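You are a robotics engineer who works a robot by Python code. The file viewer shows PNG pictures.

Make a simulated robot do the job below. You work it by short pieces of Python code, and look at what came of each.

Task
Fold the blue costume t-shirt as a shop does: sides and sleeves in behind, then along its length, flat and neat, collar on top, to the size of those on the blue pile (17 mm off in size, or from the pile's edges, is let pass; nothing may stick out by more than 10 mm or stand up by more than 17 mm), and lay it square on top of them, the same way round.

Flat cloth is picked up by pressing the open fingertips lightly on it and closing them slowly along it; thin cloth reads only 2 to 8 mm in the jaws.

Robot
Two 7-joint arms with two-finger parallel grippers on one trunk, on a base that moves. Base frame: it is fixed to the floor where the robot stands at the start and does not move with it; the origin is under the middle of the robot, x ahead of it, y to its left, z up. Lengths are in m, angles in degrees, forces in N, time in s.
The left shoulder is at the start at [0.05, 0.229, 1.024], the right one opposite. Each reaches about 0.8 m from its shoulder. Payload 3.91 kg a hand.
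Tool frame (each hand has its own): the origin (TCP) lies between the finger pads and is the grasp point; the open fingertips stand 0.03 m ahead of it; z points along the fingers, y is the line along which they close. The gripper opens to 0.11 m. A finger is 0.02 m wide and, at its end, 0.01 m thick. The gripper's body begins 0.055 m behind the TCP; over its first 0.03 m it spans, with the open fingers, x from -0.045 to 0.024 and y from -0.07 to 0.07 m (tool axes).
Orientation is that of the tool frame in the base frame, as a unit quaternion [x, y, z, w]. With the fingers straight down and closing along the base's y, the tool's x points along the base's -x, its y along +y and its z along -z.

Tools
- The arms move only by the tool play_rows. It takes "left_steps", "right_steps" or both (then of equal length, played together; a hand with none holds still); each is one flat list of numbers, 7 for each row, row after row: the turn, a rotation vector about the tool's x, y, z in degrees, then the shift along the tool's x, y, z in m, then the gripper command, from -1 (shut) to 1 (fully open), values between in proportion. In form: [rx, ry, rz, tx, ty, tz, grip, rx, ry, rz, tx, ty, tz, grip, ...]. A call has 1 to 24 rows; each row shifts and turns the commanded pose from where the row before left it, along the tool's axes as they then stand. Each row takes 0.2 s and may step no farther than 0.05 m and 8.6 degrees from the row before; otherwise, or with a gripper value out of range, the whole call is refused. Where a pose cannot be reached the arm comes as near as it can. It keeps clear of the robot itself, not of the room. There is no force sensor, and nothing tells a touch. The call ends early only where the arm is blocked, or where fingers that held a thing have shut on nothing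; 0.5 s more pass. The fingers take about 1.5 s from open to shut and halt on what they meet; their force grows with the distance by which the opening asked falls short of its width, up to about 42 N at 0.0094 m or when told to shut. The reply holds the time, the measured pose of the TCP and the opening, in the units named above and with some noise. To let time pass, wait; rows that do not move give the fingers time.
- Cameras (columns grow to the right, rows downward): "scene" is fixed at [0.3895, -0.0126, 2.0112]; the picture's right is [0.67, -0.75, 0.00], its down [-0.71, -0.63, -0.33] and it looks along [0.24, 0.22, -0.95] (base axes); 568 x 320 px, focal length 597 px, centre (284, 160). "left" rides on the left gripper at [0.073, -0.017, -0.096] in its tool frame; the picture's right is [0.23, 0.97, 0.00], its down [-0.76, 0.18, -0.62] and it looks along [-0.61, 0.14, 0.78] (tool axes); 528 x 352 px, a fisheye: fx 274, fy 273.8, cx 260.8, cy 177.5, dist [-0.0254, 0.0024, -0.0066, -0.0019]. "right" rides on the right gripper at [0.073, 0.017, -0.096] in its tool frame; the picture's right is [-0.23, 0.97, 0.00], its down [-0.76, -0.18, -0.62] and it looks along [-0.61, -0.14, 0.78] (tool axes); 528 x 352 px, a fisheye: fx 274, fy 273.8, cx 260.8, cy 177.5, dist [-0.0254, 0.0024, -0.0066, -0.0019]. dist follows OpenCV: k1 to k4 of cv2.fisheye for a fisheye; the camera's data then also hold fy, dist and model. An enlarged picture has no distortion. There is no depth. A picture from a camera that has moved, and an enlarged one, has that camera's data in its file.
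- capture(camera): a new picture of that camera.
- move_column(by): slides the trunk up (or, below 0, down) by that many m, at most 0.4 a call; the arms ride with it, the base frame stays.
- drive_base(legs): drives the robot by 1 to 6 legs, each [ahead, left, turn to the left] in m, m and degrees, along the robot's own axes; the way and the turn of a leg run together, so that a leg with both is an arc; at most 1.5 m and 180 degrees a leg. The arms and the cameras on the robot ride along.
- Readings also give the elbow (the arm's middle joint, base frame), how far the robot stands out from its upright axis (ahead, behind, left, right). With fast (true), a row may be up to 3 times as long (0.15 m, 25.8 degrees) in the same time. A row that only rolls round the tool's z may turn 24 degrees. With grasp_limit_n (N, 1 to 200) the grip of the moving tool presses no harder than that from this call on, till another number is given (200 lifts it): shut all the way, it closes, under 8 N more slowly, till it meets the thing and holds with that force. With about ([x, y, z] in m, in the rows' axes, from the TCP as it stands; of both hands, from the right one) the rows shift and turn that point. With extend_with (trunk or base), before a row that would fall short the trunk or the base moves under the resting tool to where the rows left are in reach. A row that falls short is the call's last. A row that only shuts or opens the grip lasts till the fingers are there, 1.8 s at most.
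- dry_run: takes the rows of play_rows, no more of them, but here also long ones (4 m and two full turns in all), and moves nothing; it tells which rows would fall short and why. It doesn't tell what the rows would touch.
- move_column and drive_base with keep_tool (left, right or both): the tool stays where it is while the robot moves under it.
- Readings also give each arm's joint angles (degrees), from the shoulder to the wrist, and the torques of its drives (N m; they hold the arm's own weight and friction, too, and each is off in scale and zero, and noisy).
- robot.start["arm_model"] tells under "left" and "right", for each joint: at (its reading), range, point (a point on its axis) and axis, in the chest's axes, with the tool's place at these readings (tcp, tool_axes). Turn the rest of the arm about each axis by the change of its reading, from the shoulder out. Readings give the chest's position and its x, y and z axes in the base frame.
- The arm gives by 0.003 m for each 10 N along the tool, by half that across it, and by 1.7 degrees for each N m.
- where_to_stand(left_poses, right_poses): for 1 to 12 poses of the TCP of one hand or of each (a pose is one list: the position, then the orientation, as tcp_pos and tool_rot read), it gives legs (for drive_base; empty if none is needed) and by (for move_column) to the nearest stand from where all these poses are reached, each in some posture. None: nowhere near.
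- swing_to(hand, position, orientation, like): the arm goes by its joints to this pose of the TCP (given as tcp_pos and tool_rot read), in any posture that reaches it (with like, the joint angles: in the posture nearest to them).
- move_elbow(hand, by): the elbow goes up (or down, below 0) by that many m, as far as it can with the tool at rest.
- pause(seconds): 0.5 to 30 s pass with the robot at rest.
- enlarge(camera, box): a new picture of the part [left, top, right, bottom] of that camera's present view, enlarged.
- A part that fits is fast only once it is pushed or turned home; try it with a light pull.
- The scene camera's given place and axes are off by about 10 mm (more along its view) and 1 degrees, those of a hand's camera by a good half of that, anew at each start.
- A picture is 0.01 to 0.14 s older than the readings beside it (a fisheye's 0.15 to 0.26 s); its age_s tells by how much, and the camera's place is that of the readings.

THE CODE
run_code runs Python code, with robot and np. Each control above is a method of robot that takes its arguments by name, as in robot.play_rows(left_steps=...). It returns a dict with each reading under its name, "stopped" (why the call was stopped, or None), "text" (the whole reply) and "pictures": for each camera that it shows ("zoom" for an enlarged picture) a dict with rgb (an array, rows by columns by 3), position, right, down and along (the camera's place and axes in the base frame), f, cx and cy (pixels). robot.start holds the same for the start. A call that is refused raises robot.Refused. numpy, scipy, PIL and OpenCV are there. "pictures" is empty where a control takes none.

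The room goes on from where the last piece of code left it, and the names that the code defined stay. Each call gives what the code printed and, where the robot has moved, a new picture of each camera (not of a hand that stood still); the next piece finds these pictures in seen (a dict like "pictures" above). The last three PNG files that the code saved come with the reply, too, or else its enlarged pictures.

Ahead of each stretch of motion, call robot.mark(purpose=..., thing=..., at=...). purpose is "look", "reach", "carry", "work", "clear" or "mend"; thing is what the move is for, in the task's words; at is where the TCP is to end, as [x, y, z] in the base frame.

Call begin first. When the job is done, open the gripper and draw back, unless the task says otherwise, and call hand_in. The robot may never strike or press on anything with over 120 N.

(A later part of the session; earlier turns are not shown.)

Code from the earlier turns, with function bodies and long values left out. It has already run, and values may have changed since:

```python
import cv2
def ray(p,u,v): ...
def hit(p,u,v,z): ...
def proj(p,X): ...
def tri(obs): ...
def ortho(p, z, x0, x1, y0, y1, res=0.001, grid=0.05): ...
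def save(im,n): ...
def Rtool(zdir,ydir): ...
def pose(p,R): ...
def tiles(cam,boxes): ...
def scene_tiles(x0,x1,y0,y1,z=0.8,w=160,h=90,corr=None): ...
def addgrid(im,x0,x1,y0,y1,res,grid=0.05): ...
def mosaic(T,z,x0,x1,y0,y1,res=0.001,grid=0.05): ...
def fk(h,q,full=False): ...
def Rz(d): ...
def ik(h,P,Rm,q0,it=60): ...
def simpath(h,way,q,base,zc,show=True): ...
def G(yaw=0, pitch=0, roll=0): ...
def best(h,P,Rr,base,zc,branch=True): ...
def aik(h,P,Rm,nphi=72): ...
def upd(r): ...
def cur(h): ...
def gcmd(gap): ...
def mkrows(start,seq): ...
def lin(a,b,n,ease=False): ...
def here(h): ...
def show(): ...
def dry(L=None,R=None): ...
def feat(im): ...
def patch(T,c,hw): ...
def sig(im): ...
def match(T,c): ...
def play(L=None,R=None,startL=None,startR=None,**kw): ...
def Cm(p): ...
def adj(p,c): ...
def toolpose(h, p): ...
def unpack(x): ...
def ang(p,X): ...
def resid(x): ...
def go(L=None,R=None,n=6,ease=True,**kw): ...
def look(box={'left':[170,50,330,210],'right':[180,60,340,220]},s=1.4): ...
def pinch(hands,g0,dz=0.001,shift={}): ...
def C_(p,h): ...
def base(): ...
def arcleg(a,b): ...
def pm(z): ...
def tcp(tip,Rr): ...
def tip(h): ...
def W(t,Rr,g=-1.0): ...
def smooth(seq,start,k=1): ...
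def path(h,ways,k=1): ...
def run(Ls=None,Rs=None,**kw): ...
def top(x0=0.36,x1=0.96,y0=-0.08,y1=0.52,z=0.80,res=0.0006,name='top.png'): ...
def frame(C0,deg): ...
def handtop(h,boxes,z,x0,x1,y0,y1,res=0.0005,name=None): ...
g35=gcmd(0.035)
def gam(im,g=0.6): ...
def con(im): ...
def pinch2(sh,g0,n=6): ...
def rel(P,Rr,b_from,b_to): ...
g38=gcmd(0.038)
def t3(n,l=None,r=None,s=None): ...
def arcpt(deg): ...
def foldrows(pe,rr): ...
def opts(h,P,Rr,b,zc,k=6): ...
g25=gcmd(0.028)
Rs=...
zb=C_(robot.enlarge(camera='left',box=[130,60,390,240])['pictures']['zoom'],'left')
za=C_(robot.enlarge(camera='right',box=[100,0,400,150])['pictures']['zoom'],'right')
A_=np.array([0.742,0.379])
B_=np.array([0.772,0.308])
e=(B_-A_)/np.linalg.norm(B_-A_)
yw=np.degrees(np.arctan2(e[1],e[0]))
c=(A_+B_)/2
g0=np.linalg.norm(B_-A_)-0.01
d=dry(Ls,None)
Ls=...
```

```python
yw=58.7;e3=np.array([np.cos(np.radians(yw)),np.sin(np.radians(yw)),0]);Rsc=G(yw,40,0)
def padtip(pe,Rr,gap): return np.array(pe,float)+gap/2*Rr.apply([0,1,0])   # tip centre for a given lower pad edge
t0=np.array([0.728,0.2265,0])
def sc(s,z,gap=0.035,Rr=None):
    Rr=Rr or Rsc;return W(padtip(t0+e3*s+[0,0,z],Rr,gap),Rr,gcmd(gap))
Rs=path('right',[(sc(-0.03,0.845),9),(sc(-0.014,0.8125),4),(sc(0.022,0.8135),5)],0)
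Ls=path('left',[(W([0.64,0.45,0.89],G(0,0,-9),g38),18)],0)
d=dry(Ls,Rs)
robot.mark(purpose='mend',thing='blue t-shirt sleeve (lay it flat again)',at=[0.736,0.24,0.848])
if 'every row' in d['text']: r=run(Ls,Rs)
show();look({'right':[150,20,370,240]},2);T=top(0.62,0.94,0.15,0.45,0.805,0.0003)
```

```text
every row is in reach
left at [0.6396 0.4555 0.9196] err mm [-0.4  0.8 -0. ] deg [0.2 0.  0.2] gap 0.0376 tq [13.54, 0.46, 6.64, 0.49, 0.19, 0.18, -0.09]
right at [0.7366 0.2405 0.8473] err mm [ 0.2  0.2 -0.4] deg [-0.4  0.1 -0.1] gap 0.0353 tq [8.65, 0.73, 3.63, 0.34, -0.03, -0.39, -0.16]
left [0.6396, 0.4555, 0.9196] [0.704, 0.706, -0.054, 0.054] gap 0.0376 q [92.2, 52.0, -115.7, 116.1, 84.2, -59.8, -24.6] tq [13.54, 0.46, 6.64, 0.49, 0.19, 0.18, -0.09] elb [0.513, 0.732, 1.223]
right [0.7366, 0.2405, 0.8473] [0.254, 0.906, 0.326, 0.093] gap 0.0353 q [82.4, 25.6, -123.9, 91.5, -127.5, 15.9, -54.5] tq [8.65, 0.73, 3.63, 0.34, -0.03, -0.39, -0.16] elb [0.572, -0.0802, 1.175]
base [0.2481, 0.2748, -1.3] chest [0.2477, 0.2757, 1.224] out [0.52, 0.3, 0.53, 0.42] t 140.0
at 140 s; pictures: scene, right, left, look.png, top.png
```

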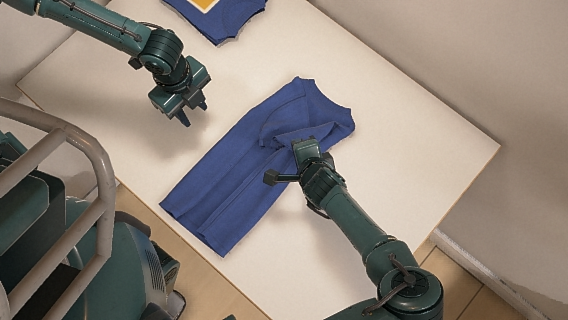

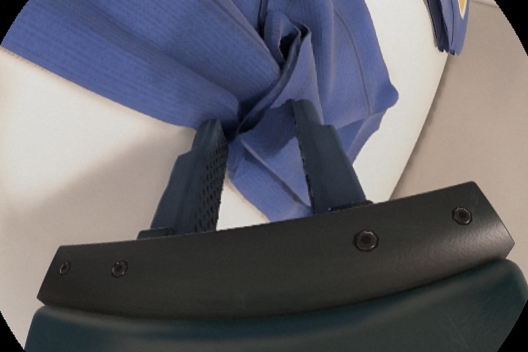

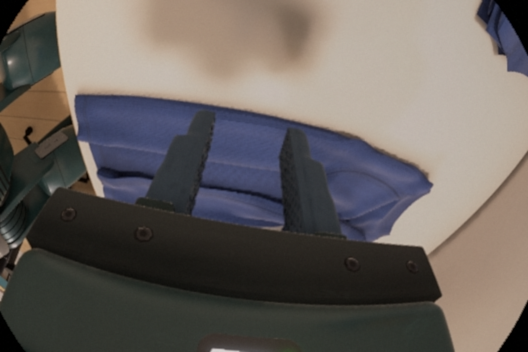

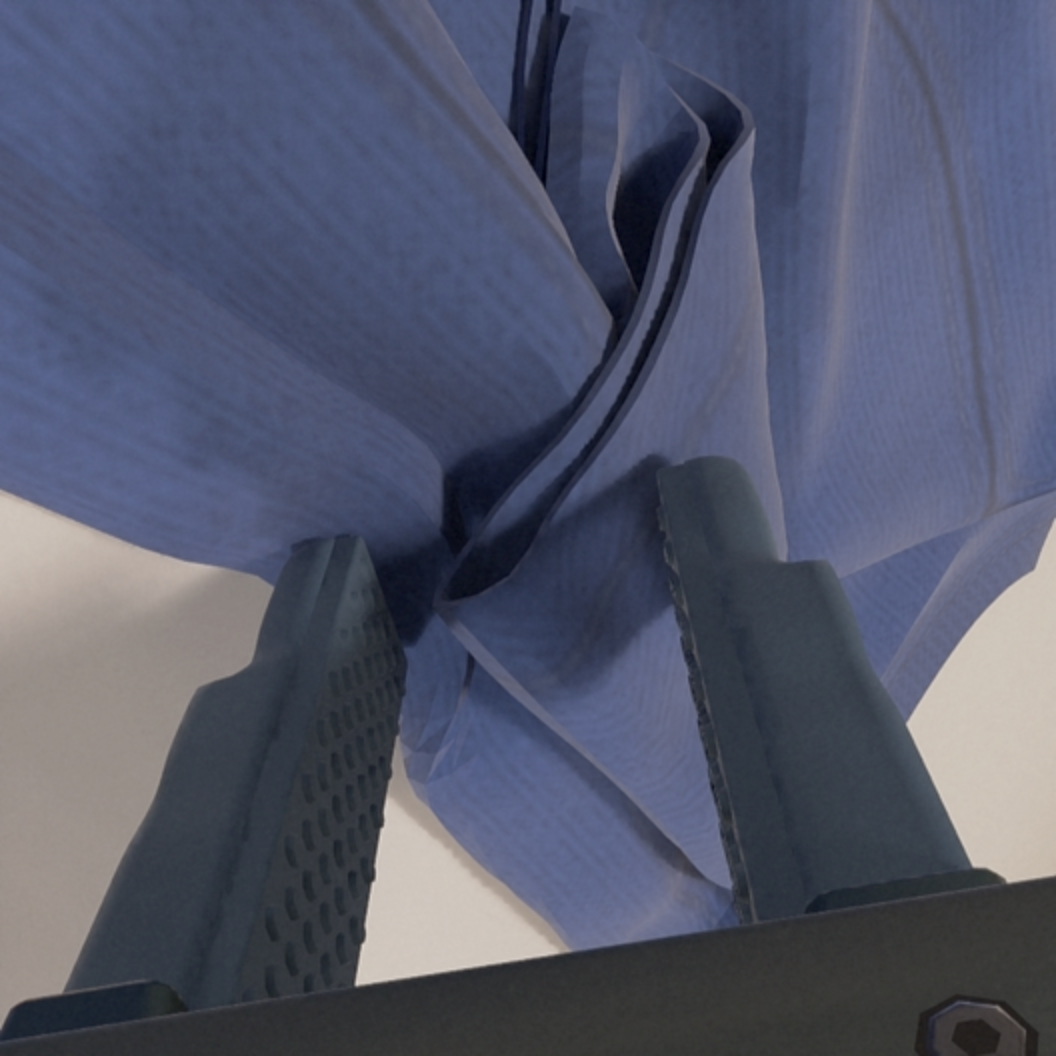

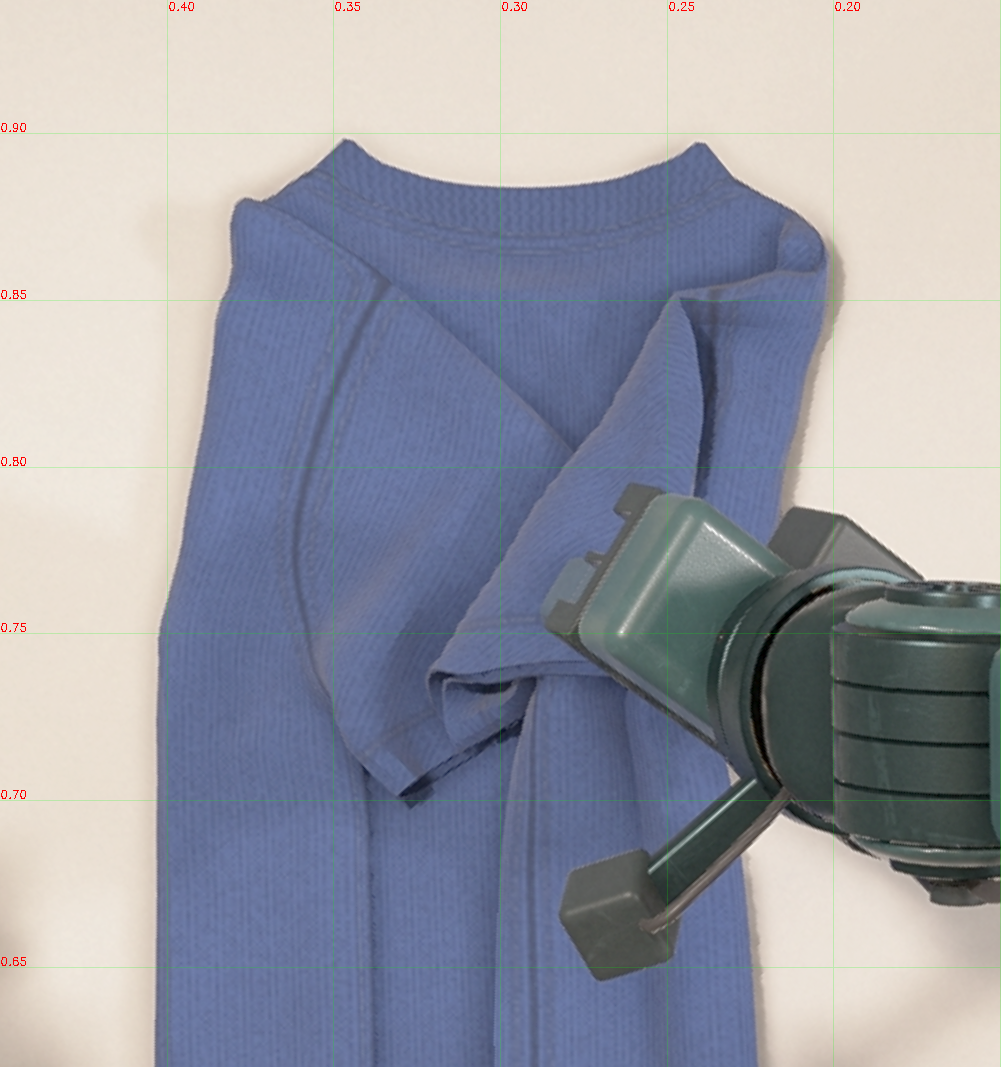

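```python
za=C_(robot.enlarge(camera='right',box=[150,20,370,240])['pictures']['zoom'],'right')
p,q=cur('right')
for n,uv in(('tip',(440,605)),('bulge',(438,470)),('cuffmid',(590,440))):
    d=q.inv().apply(ray(za,uv[0]/2,uv[1]/2));o=q.inv().apply(za['position']-p)
    for xx in(0.02,0.01,0.0,-0.01):
        X=o+d*(xx-o[0])/d[0];print(n,X.round(4),(p+q.apply(X)).round(4))
zb=C_(robot.enlarge(camera='left',box=[290,130,440,250])['pictures']['zoom'],'left');save(cv2.resize(gam(zb['rgb']),None,fx=2,fy=2),'a.png')
```

```text
tip [ 0.02   -0.003  -0.0105] [0.7148 0.2433 0.8535]
tip [ 0.01   -0.0071  0.0084] [0.728  0.2455 0.8363]
tip [ 0.     -0.0113  0.0272] [0.7412 0.2478 0.8191]
tip [-0.01   -0.0155  0.0461] [0.7543 0.2501 0.8019]
bulge [ 0.02   -0.0053  0.0193] [0.7239 0.2579 0.829 ]
bulge [ 0.01   -0.01    0.0452] [0.7392 0.2637 0.806 ]
bulge [ 0.     -0.0148  0.0712] [0.7545 0.2694 0.7831]
bulge [-0.01   -0.0195  0.0971] [0.7698 0.2752 0.7601]
cuffmid [0.02   0.0112 0.0183] [0.7301 0.2682 0.8403]
cuffmid [0.01   0.0104 0.0439] [0.7469 0.2764 0.82  ]
cuffmid [-0.      0.0095  0.0696] [0.7637 0.2846 0.7997]
cuffmid [-0.01    0.0087  0.0953] [0.7804 0.2928 0.7795]
at 140 s; pictures: a.png
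```

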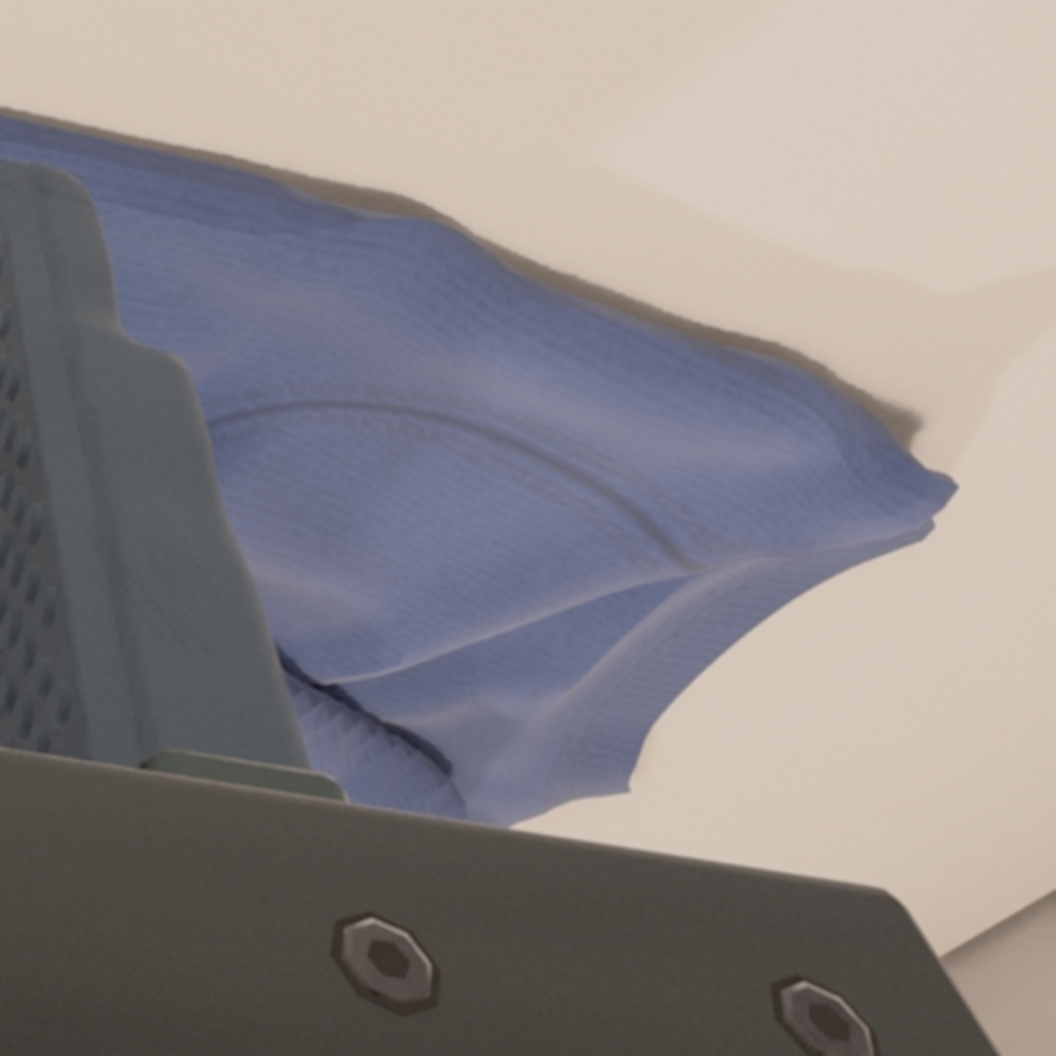

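```python
Rs=path('right',[(sc(0.027,0.8195),2),(sc(0.040,0.8235),3)],0)
r=run(None,Rs);look({'right':[150,20,370,240]},2);T=top(0.62,0.94,0.15,0.45,0.805,0.0003)
```

```text
right at [0.746  0.2561 0.8581] err mm [0.3 0.4 0.4] deg [-0.3 -0.1 -0.2] gap 0.0353 tq [8.89, -0.09, 2.75, -0.03, 0.05, -0.52, -0.22]
at 142 s; pictures: scene, right, look.png, top.png
```

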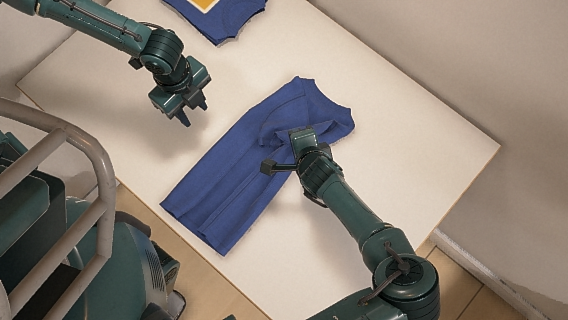

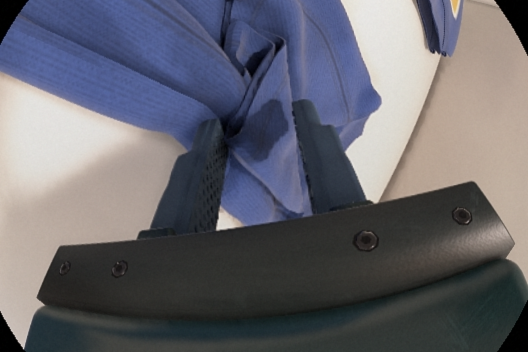

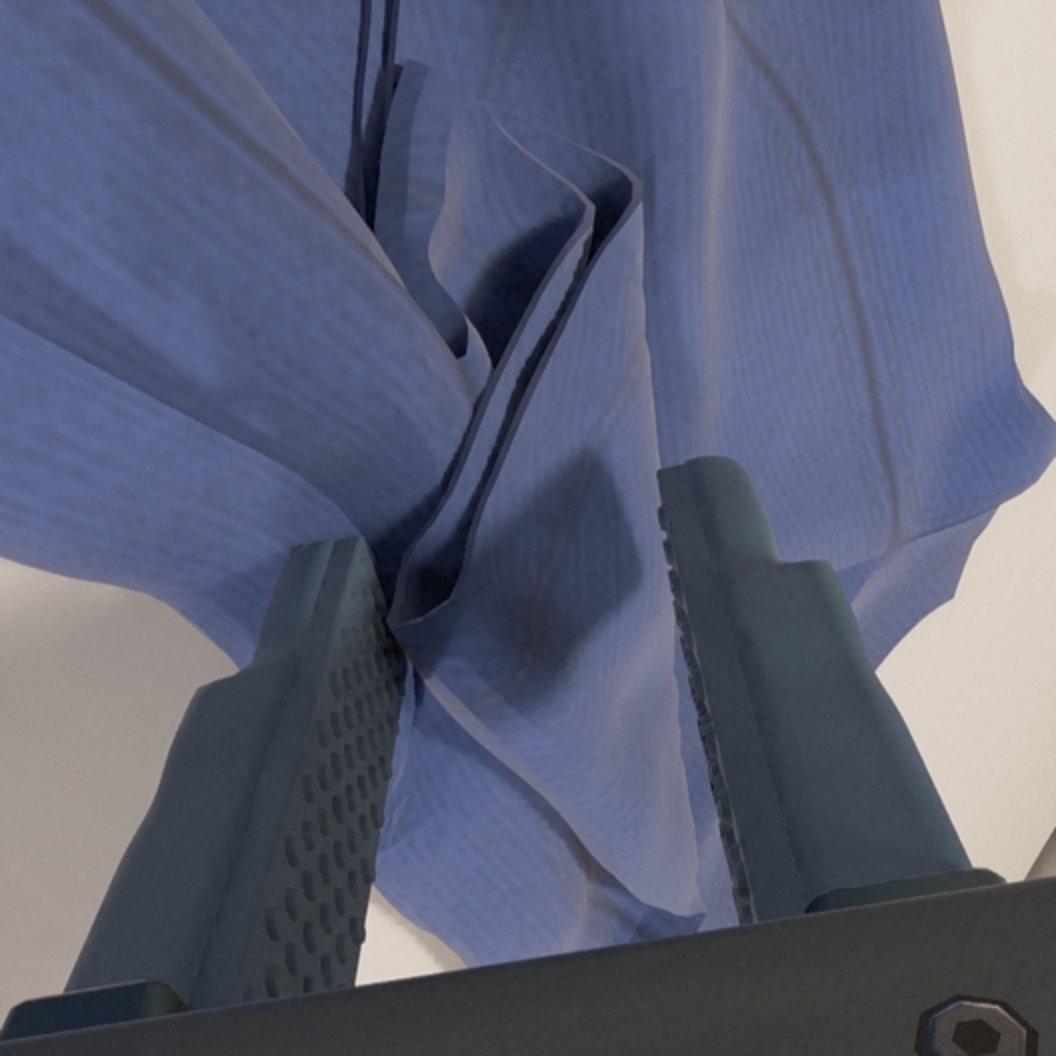

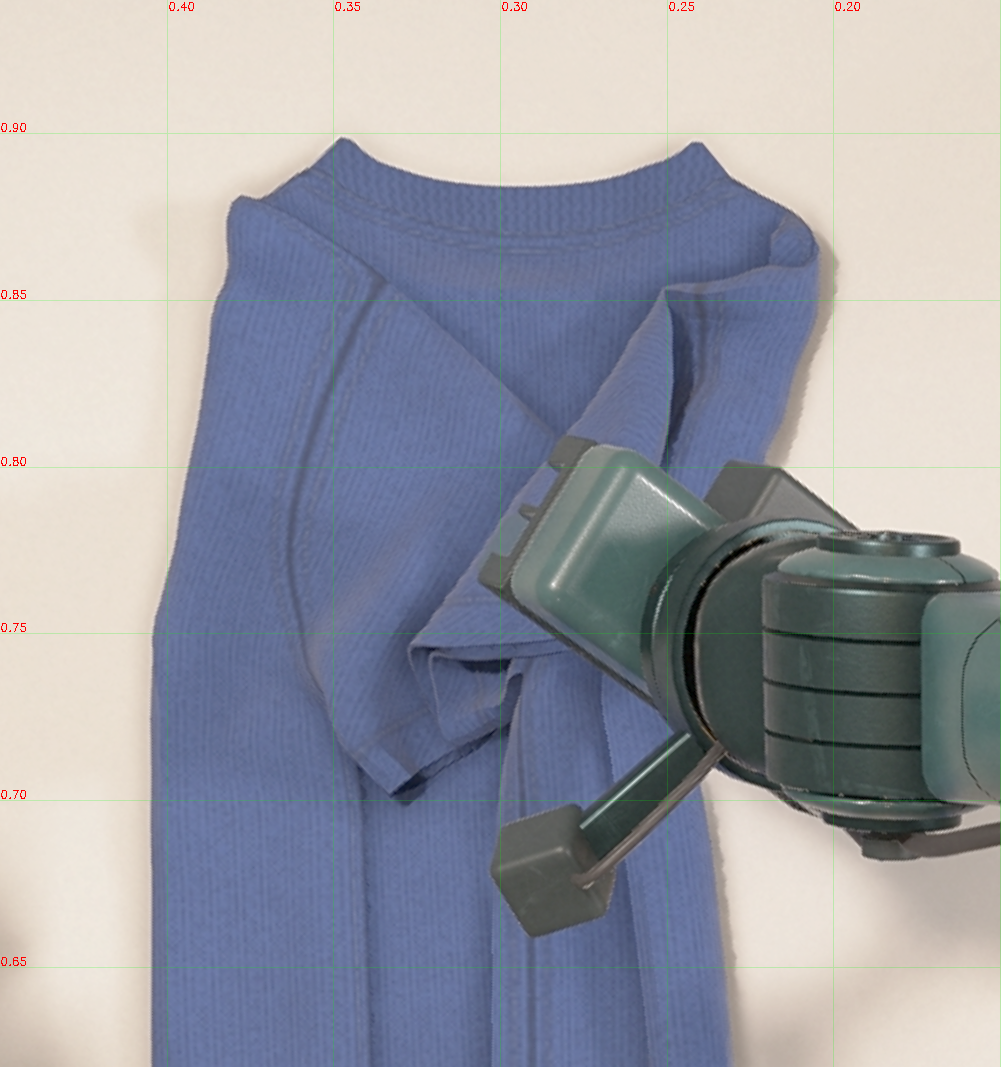

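```python
Rs=path('right',[(sc(0.046,0.834),2),(sc(0.058,0.844),2),(sc(0.070,0.847),2)],0)
r=run(None,Rs);look({'right':[150,20,370,240]},2);T=top(0.62,0.94,0.15,0.45,0.805,0.0003)
```

```text
right at [0.7619 0.2811 0.8812] err mm [ 0.6 -0.2 -0. ] deg [-0.2 -0.1 -0.1] gap 0.0353 tq [8.46, -0.01, 3.77, -0.65, -0.05, -0.43, -0.17]
at 143 s; pictures: scene, right, look.png, top.png
```

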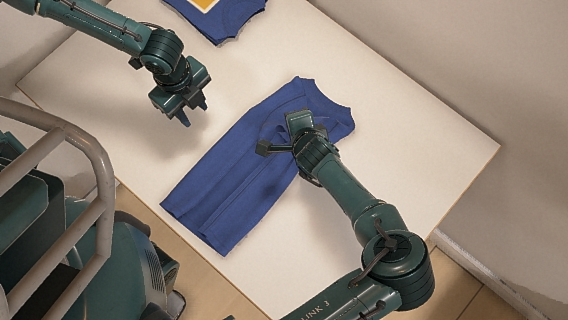

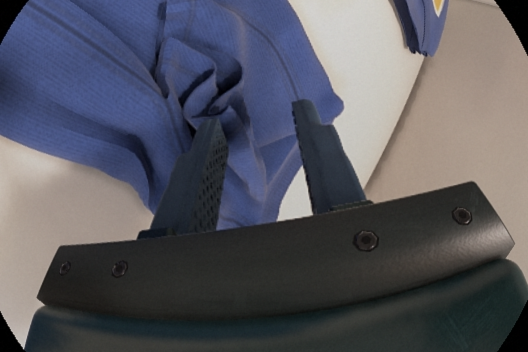

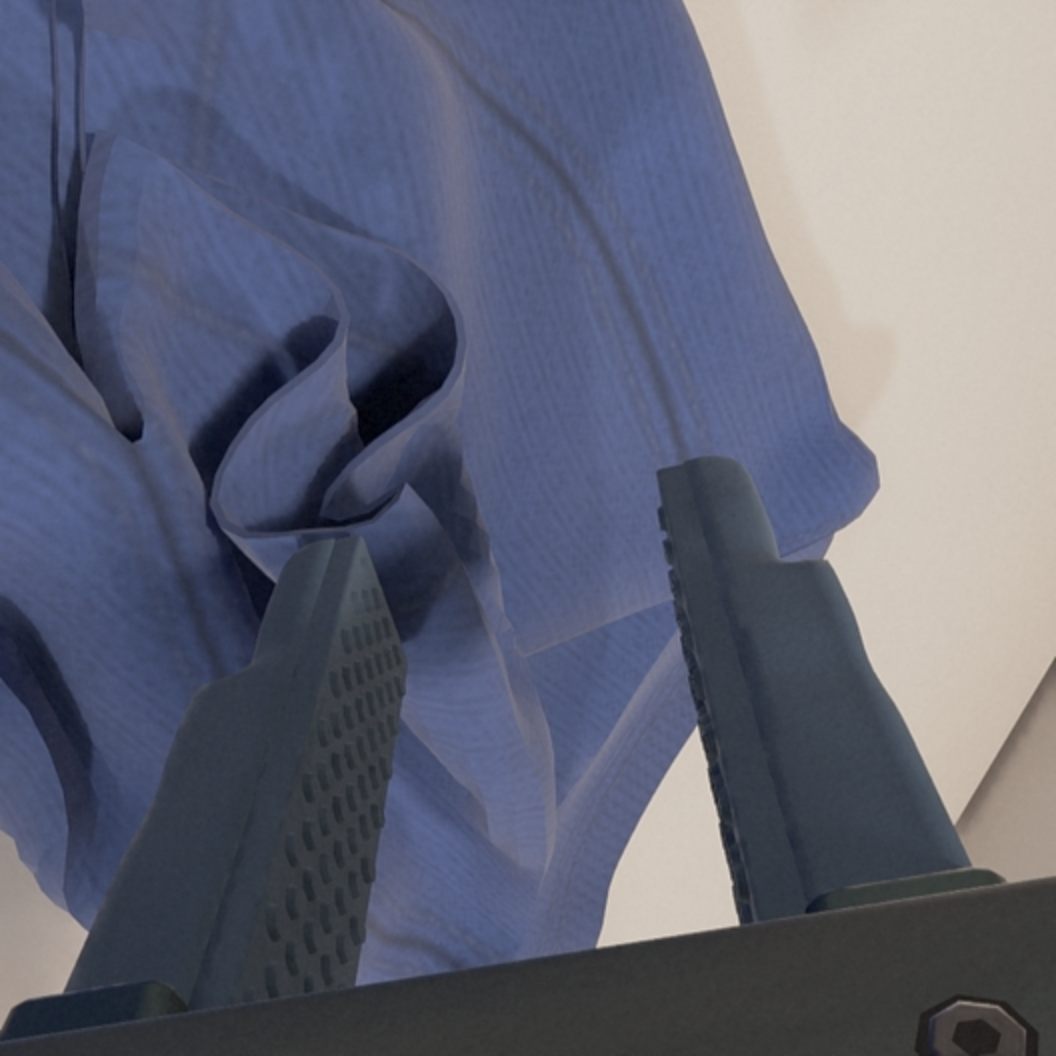

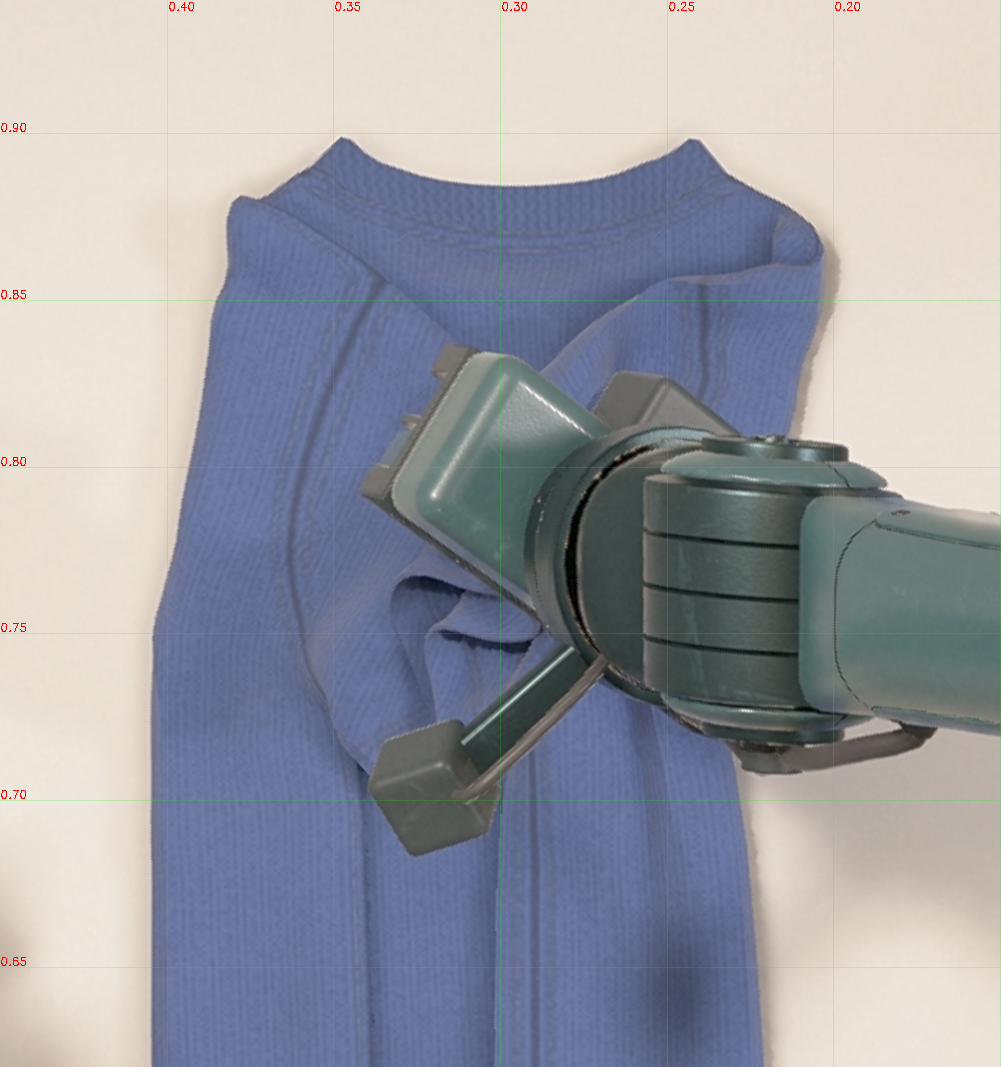

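```python
Rs=path('right',[(sc(0.10,0.839),3),(sc(0.13,0.829),3),(sc(0.158,0.825),3),(sc(0.168,0.855),2),(W([0.74,0.20,0.89],G(58.7,15,0),g35),7)],1)
d=dry(None,Rs)
if 'every row' in d['text']: r=run(None,Rs)
look({'right':[130,0,430,260]},2);T=top(0.62,0.94,0.15,0.45,0.805,0.0003)
```

```text
every row is in reach
right at [0.736  0.1932 0.9183] err mm [ 0.  -0.2 -0.7] deg [-0.1 -0.2  0. ] gap 0.0353 tq [8.58, -0.01, 3.64, -0.96, 0.15, -0.2, -0.21]
at 147 s; pictures: scene, right, look.png, top.png
```

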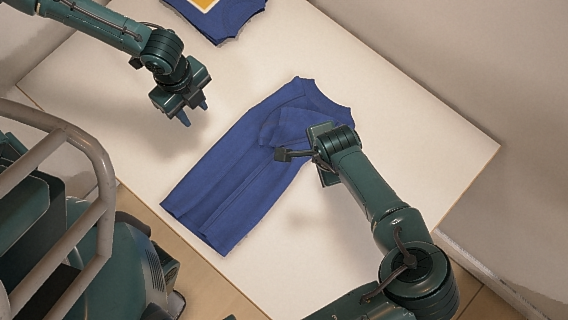

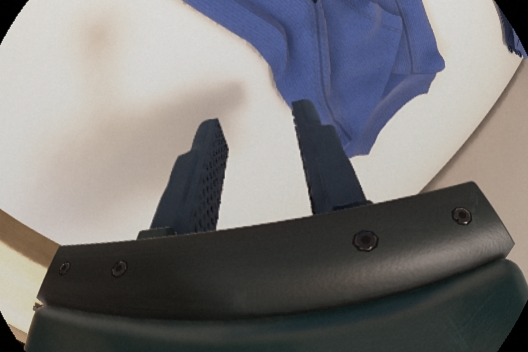

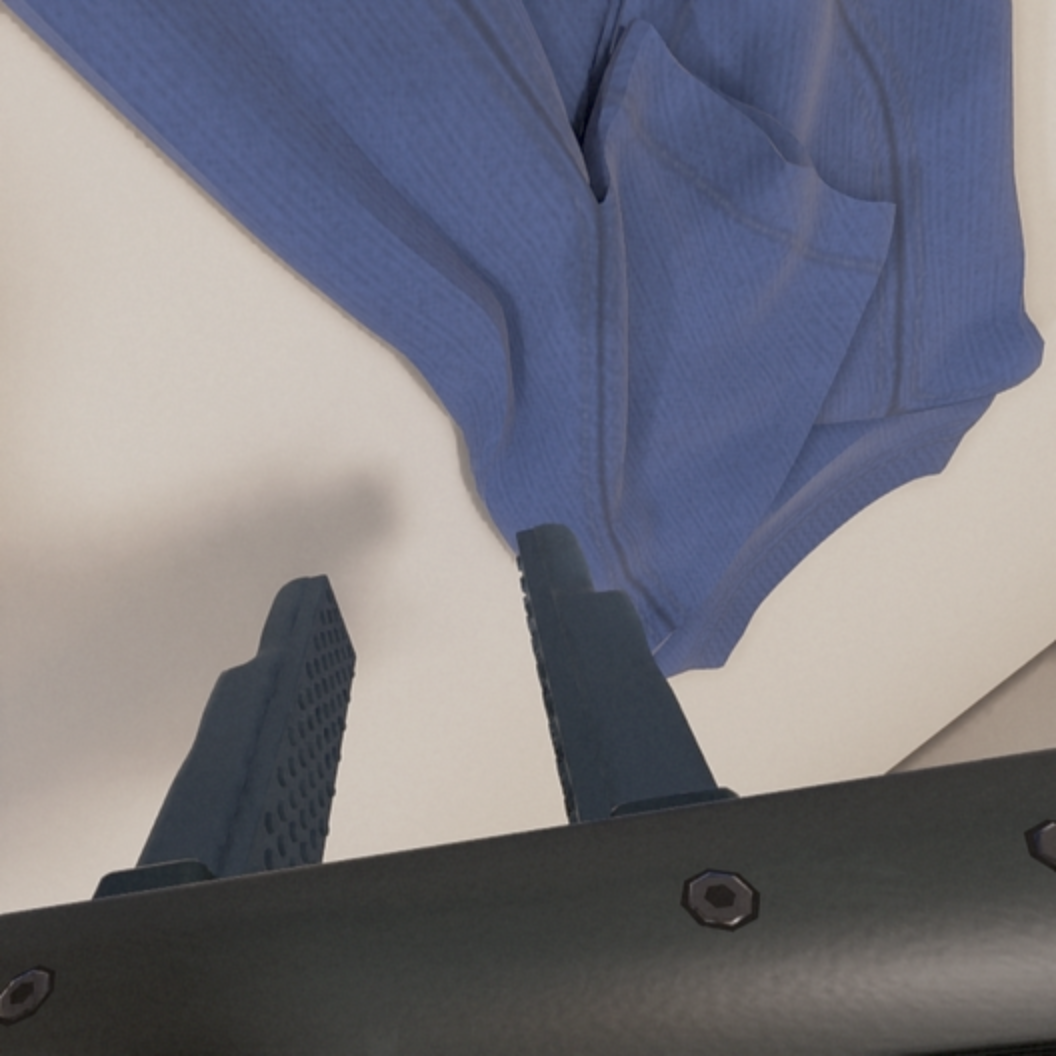

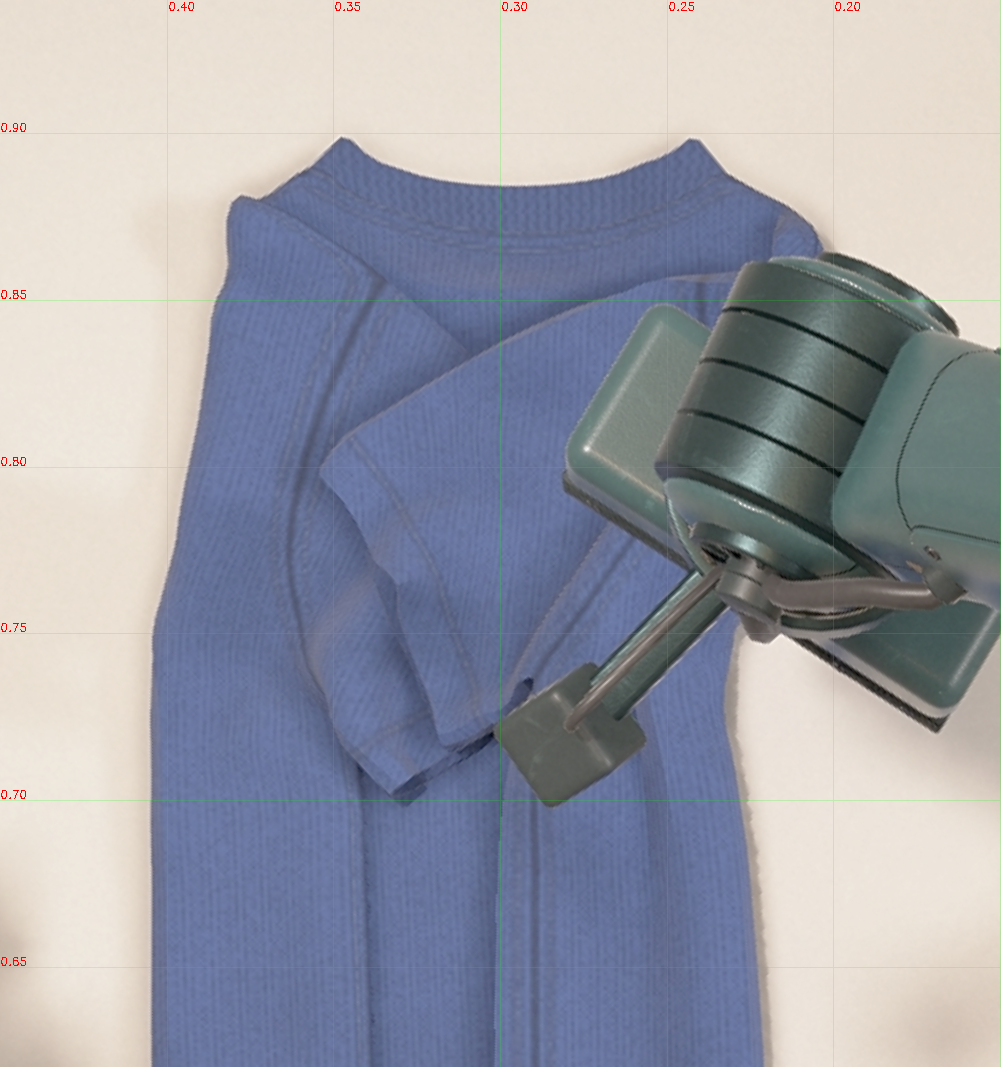

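```python
import inspect
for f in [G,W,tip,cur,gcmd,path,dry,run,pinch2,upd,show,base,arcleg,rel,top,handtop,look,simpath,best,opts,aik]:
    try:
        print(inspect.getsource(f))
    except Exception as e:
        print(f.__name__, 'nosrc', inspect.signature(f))
show()
```

```text
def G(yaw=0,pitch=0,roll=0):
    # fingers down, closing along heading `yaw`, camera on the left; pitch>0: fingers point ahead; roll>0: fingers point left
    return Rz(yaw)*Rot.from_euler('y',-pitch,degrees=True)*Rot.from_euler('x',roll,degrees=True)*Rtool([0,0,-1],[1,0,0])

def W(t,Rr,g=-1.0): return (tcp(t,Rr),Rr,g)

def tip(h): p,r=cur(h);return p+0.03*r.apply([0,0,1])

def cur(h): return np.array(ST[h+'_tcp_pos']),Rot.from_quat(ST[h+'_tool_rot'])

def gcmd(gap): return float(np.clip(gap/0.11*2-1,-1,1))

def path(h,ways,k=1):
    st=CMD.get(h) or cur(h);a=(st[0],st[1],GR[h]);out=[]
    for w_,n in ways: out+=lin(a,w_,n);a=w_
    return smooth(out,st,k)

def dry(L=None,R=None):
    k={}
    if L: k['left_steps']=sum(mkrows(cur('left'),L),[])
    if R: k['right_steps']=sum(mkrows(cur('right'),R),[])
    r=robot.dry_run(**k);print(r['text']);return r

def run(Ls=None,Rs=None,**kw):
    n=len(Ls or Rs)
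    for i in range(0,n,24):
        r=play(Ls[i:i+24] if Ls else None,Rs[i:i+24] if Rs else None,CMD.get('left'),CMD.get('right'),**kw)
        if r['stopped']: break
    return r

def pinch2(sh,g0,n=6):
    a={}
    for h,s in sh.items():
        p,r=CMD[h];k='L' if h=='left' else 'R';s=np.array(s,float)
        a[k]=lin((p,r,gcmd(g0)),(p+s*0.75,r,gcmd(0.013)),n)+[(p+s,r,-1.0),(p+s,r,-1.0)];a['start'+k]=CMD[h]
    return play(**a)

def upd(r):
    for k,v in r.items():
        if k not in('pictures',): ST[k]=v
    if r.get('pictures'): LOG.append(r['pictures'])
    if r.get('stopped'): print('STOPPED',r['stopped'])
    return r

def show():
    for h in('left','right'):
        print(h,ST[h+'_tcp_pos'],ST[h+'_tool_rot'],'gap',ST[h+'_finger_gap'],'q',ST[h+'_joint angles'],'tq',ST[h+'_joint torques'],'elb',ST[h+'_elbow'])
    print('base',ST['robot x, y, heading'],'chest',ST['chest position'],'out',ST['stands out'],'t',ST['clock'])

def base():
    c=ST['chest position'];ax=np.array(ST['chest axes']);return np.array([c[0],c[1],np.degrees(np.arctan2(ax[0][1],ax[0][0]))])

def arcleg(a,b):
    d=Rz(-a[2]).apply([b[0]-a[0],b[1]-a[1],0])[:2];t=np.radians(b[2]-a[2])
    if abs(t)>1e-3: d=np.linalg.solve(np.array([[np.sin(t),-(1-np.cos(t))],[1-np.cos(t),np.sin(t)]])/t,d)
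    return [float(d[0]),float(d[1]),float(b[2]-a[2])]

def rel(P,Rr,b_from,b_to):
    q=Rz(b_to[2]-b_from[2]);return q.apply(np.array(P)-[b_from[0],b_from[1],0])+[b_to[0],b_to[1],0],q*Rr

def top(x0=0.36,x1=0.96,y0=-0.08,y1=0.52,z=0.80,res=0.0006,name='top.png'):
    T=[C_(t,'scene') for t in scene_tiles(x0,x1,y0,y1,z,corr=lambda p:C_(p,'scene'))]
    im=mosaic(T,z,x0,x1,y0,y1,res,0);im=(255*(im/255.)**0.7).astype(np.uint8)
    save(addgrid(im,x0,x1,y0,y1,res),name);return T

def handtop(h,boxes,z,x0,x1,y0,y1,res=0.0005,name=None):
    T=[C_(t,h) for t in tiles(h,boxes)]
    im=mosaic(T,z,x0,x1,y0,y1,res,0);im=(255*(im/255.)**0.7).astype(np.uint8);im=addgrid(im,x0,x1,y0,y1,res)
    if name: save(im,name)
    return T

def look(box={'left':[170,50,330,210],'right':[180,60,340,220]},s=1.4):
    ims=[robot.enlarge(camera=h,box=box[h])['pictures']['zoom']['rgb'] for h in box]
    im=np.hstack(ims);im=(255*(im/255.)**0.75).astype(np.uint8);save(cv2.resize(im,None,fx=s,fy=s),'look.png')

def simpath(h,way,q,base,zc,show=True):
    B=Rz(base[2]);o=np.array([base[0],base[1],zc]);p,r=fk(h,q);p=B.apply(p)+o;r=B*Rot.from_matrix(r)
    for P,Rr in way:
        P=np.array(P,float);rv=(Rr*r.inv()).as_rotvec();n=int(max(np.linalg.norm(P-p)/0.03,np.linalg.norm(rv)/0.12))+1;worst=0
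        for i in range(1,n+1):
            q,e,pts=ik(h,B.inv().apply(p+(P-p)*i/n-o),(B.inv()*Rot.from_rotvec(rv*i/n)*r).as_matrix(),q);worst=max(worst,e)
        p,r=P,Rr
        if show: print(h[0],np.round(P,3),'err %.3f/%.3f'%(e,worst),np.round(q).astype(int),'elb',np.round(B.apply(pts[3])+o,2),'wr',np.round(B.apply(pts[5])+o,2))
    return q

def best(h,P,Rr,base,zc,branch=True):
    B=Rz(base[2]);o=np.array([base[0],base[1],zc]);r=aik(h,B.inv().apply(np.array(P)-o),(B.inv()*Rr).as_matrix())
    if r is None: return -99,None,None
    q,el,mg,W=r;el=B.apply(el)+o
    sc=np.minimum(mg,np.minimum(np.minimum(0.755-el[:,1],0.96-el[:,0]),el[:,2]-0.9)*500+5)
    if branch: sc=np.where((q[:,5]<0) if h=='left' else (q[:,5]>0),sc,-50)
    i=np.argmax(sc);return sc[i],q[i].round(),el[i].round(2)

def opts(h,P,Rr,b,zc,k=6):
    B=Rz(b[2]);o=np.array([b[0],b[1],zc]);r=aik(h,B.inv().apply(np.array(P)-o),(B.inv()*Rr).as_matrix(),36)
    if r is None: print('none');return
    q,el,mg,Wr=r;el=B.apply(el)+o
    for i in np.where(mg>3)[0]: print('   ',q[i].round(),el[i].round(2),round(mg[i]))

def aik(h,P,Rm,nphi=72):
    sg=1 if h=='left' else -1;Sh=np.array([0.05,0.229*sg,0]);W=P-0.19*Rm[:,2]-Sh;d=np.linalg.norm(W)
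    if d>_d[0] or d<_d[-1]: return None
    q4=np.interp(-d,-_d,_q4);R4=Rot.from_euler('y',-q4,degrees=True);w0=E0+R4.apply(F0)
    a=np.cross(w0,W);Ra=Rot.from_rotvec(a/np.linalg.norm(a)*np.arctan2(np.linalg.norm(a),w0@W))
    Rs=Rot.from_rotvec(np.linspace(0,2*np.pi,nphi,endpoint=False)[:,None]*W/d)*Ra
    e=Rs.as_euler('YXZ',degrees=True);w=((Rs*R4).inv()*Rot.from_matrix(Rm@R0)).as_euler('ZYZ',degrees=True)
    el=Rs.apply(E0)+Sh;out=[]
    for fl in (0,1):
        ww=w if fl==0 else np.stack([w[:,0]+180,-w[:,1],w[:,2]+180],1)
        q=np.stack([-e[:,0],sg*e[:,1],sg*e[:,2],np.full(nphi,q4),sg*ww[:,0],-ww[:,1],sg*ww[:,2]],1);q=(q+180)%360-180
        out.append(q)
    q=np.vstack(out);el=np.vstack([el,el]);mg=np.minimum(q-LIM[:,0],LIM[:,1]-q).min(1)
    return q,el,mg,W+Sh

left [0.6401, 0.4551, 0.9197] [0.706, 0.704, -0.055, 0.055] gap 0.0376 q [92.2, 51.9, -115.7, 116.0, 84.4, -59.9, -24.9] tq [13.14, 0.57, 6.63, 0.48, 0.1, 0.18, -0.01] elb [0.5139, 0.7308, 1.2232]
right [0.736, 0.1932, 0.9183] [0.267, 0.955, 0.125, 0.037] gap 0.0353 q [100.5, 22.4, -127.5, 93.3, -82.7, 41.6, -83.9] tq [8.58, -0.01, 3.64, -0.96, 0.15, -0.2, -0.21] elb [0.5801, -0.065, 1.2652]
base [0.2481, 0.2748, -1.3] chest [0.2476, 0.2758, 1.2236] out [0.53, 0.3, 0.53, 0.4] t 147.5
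at 147 s; pictures: none, as the robot has not moved
```

```python
T=top(0.42,1.02,0.10,0.70,0.80,0.0006)
a=robot.capture(camera='left')['pictures']['left']['rgb'];b=robot.capture(camera='right')['pictures']['right']['rgb']
save(cv2.resize(np.hstack([a,b]),None,fx=1.5,fy=1.5),'hands.png')
save(cv2.resize(robot.capture(camera='scene')['pictures']['scene']['rgb'],None,fx=2,fy=2),'sc.png')
```

```text
at 147 s; pictures: top.png, hands.png, sc.png
```

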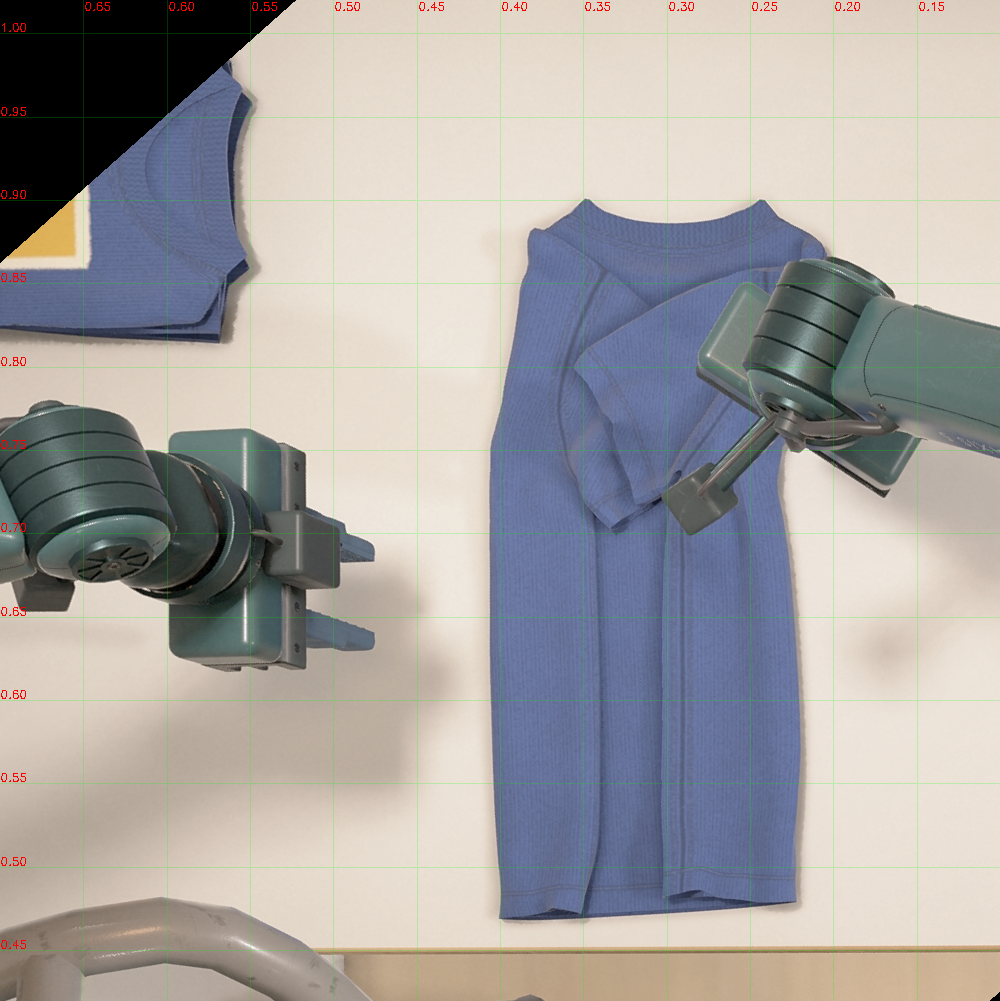

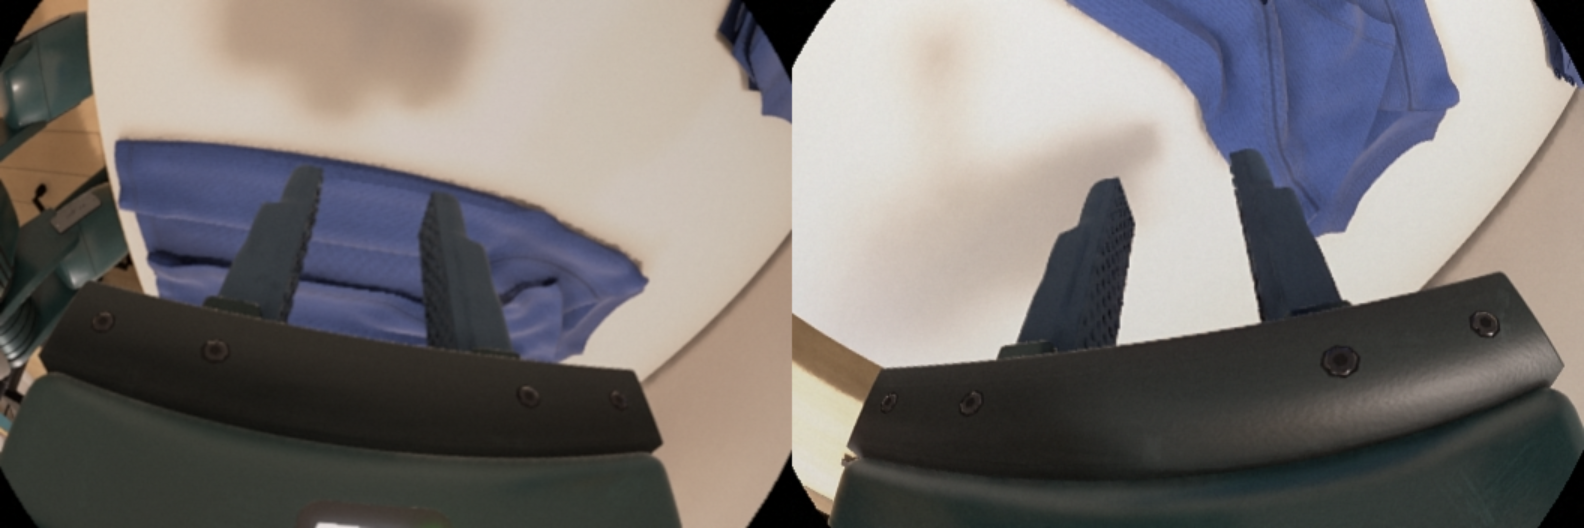

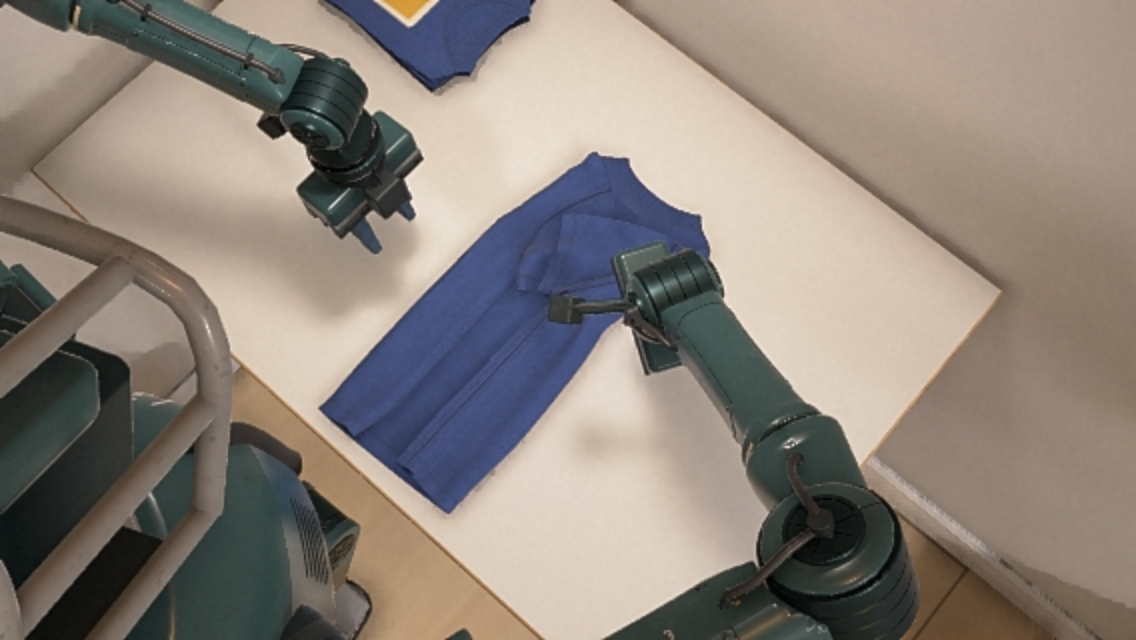

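```python
def zoom(cam,box,s=1.0,g=0.75):
    p=robot.enlarge(camera=cam,box=box)['pictures']['zoom'];im=(255*(p['rgb']/255.)**g).astype(np.uint8)
    return p,cv2.resize(im,None,fx=s,fy=s)
p1,i1=zoom('right',[200,0,460,175],2)
save(i1,'z1.png')
T=handtop('right',[[180,0,320,100],[300,0,460,110],[260,70,440,190]],0.803,0.60,0.92,0.14,0.44,0.0004,'z2.png')
p2,i2=zoom('left',[200,90,450,260],2)
save(i2,'z3.png')
```

```text
at 147 s; pictures: z1.png, z2.png, z3.png
```

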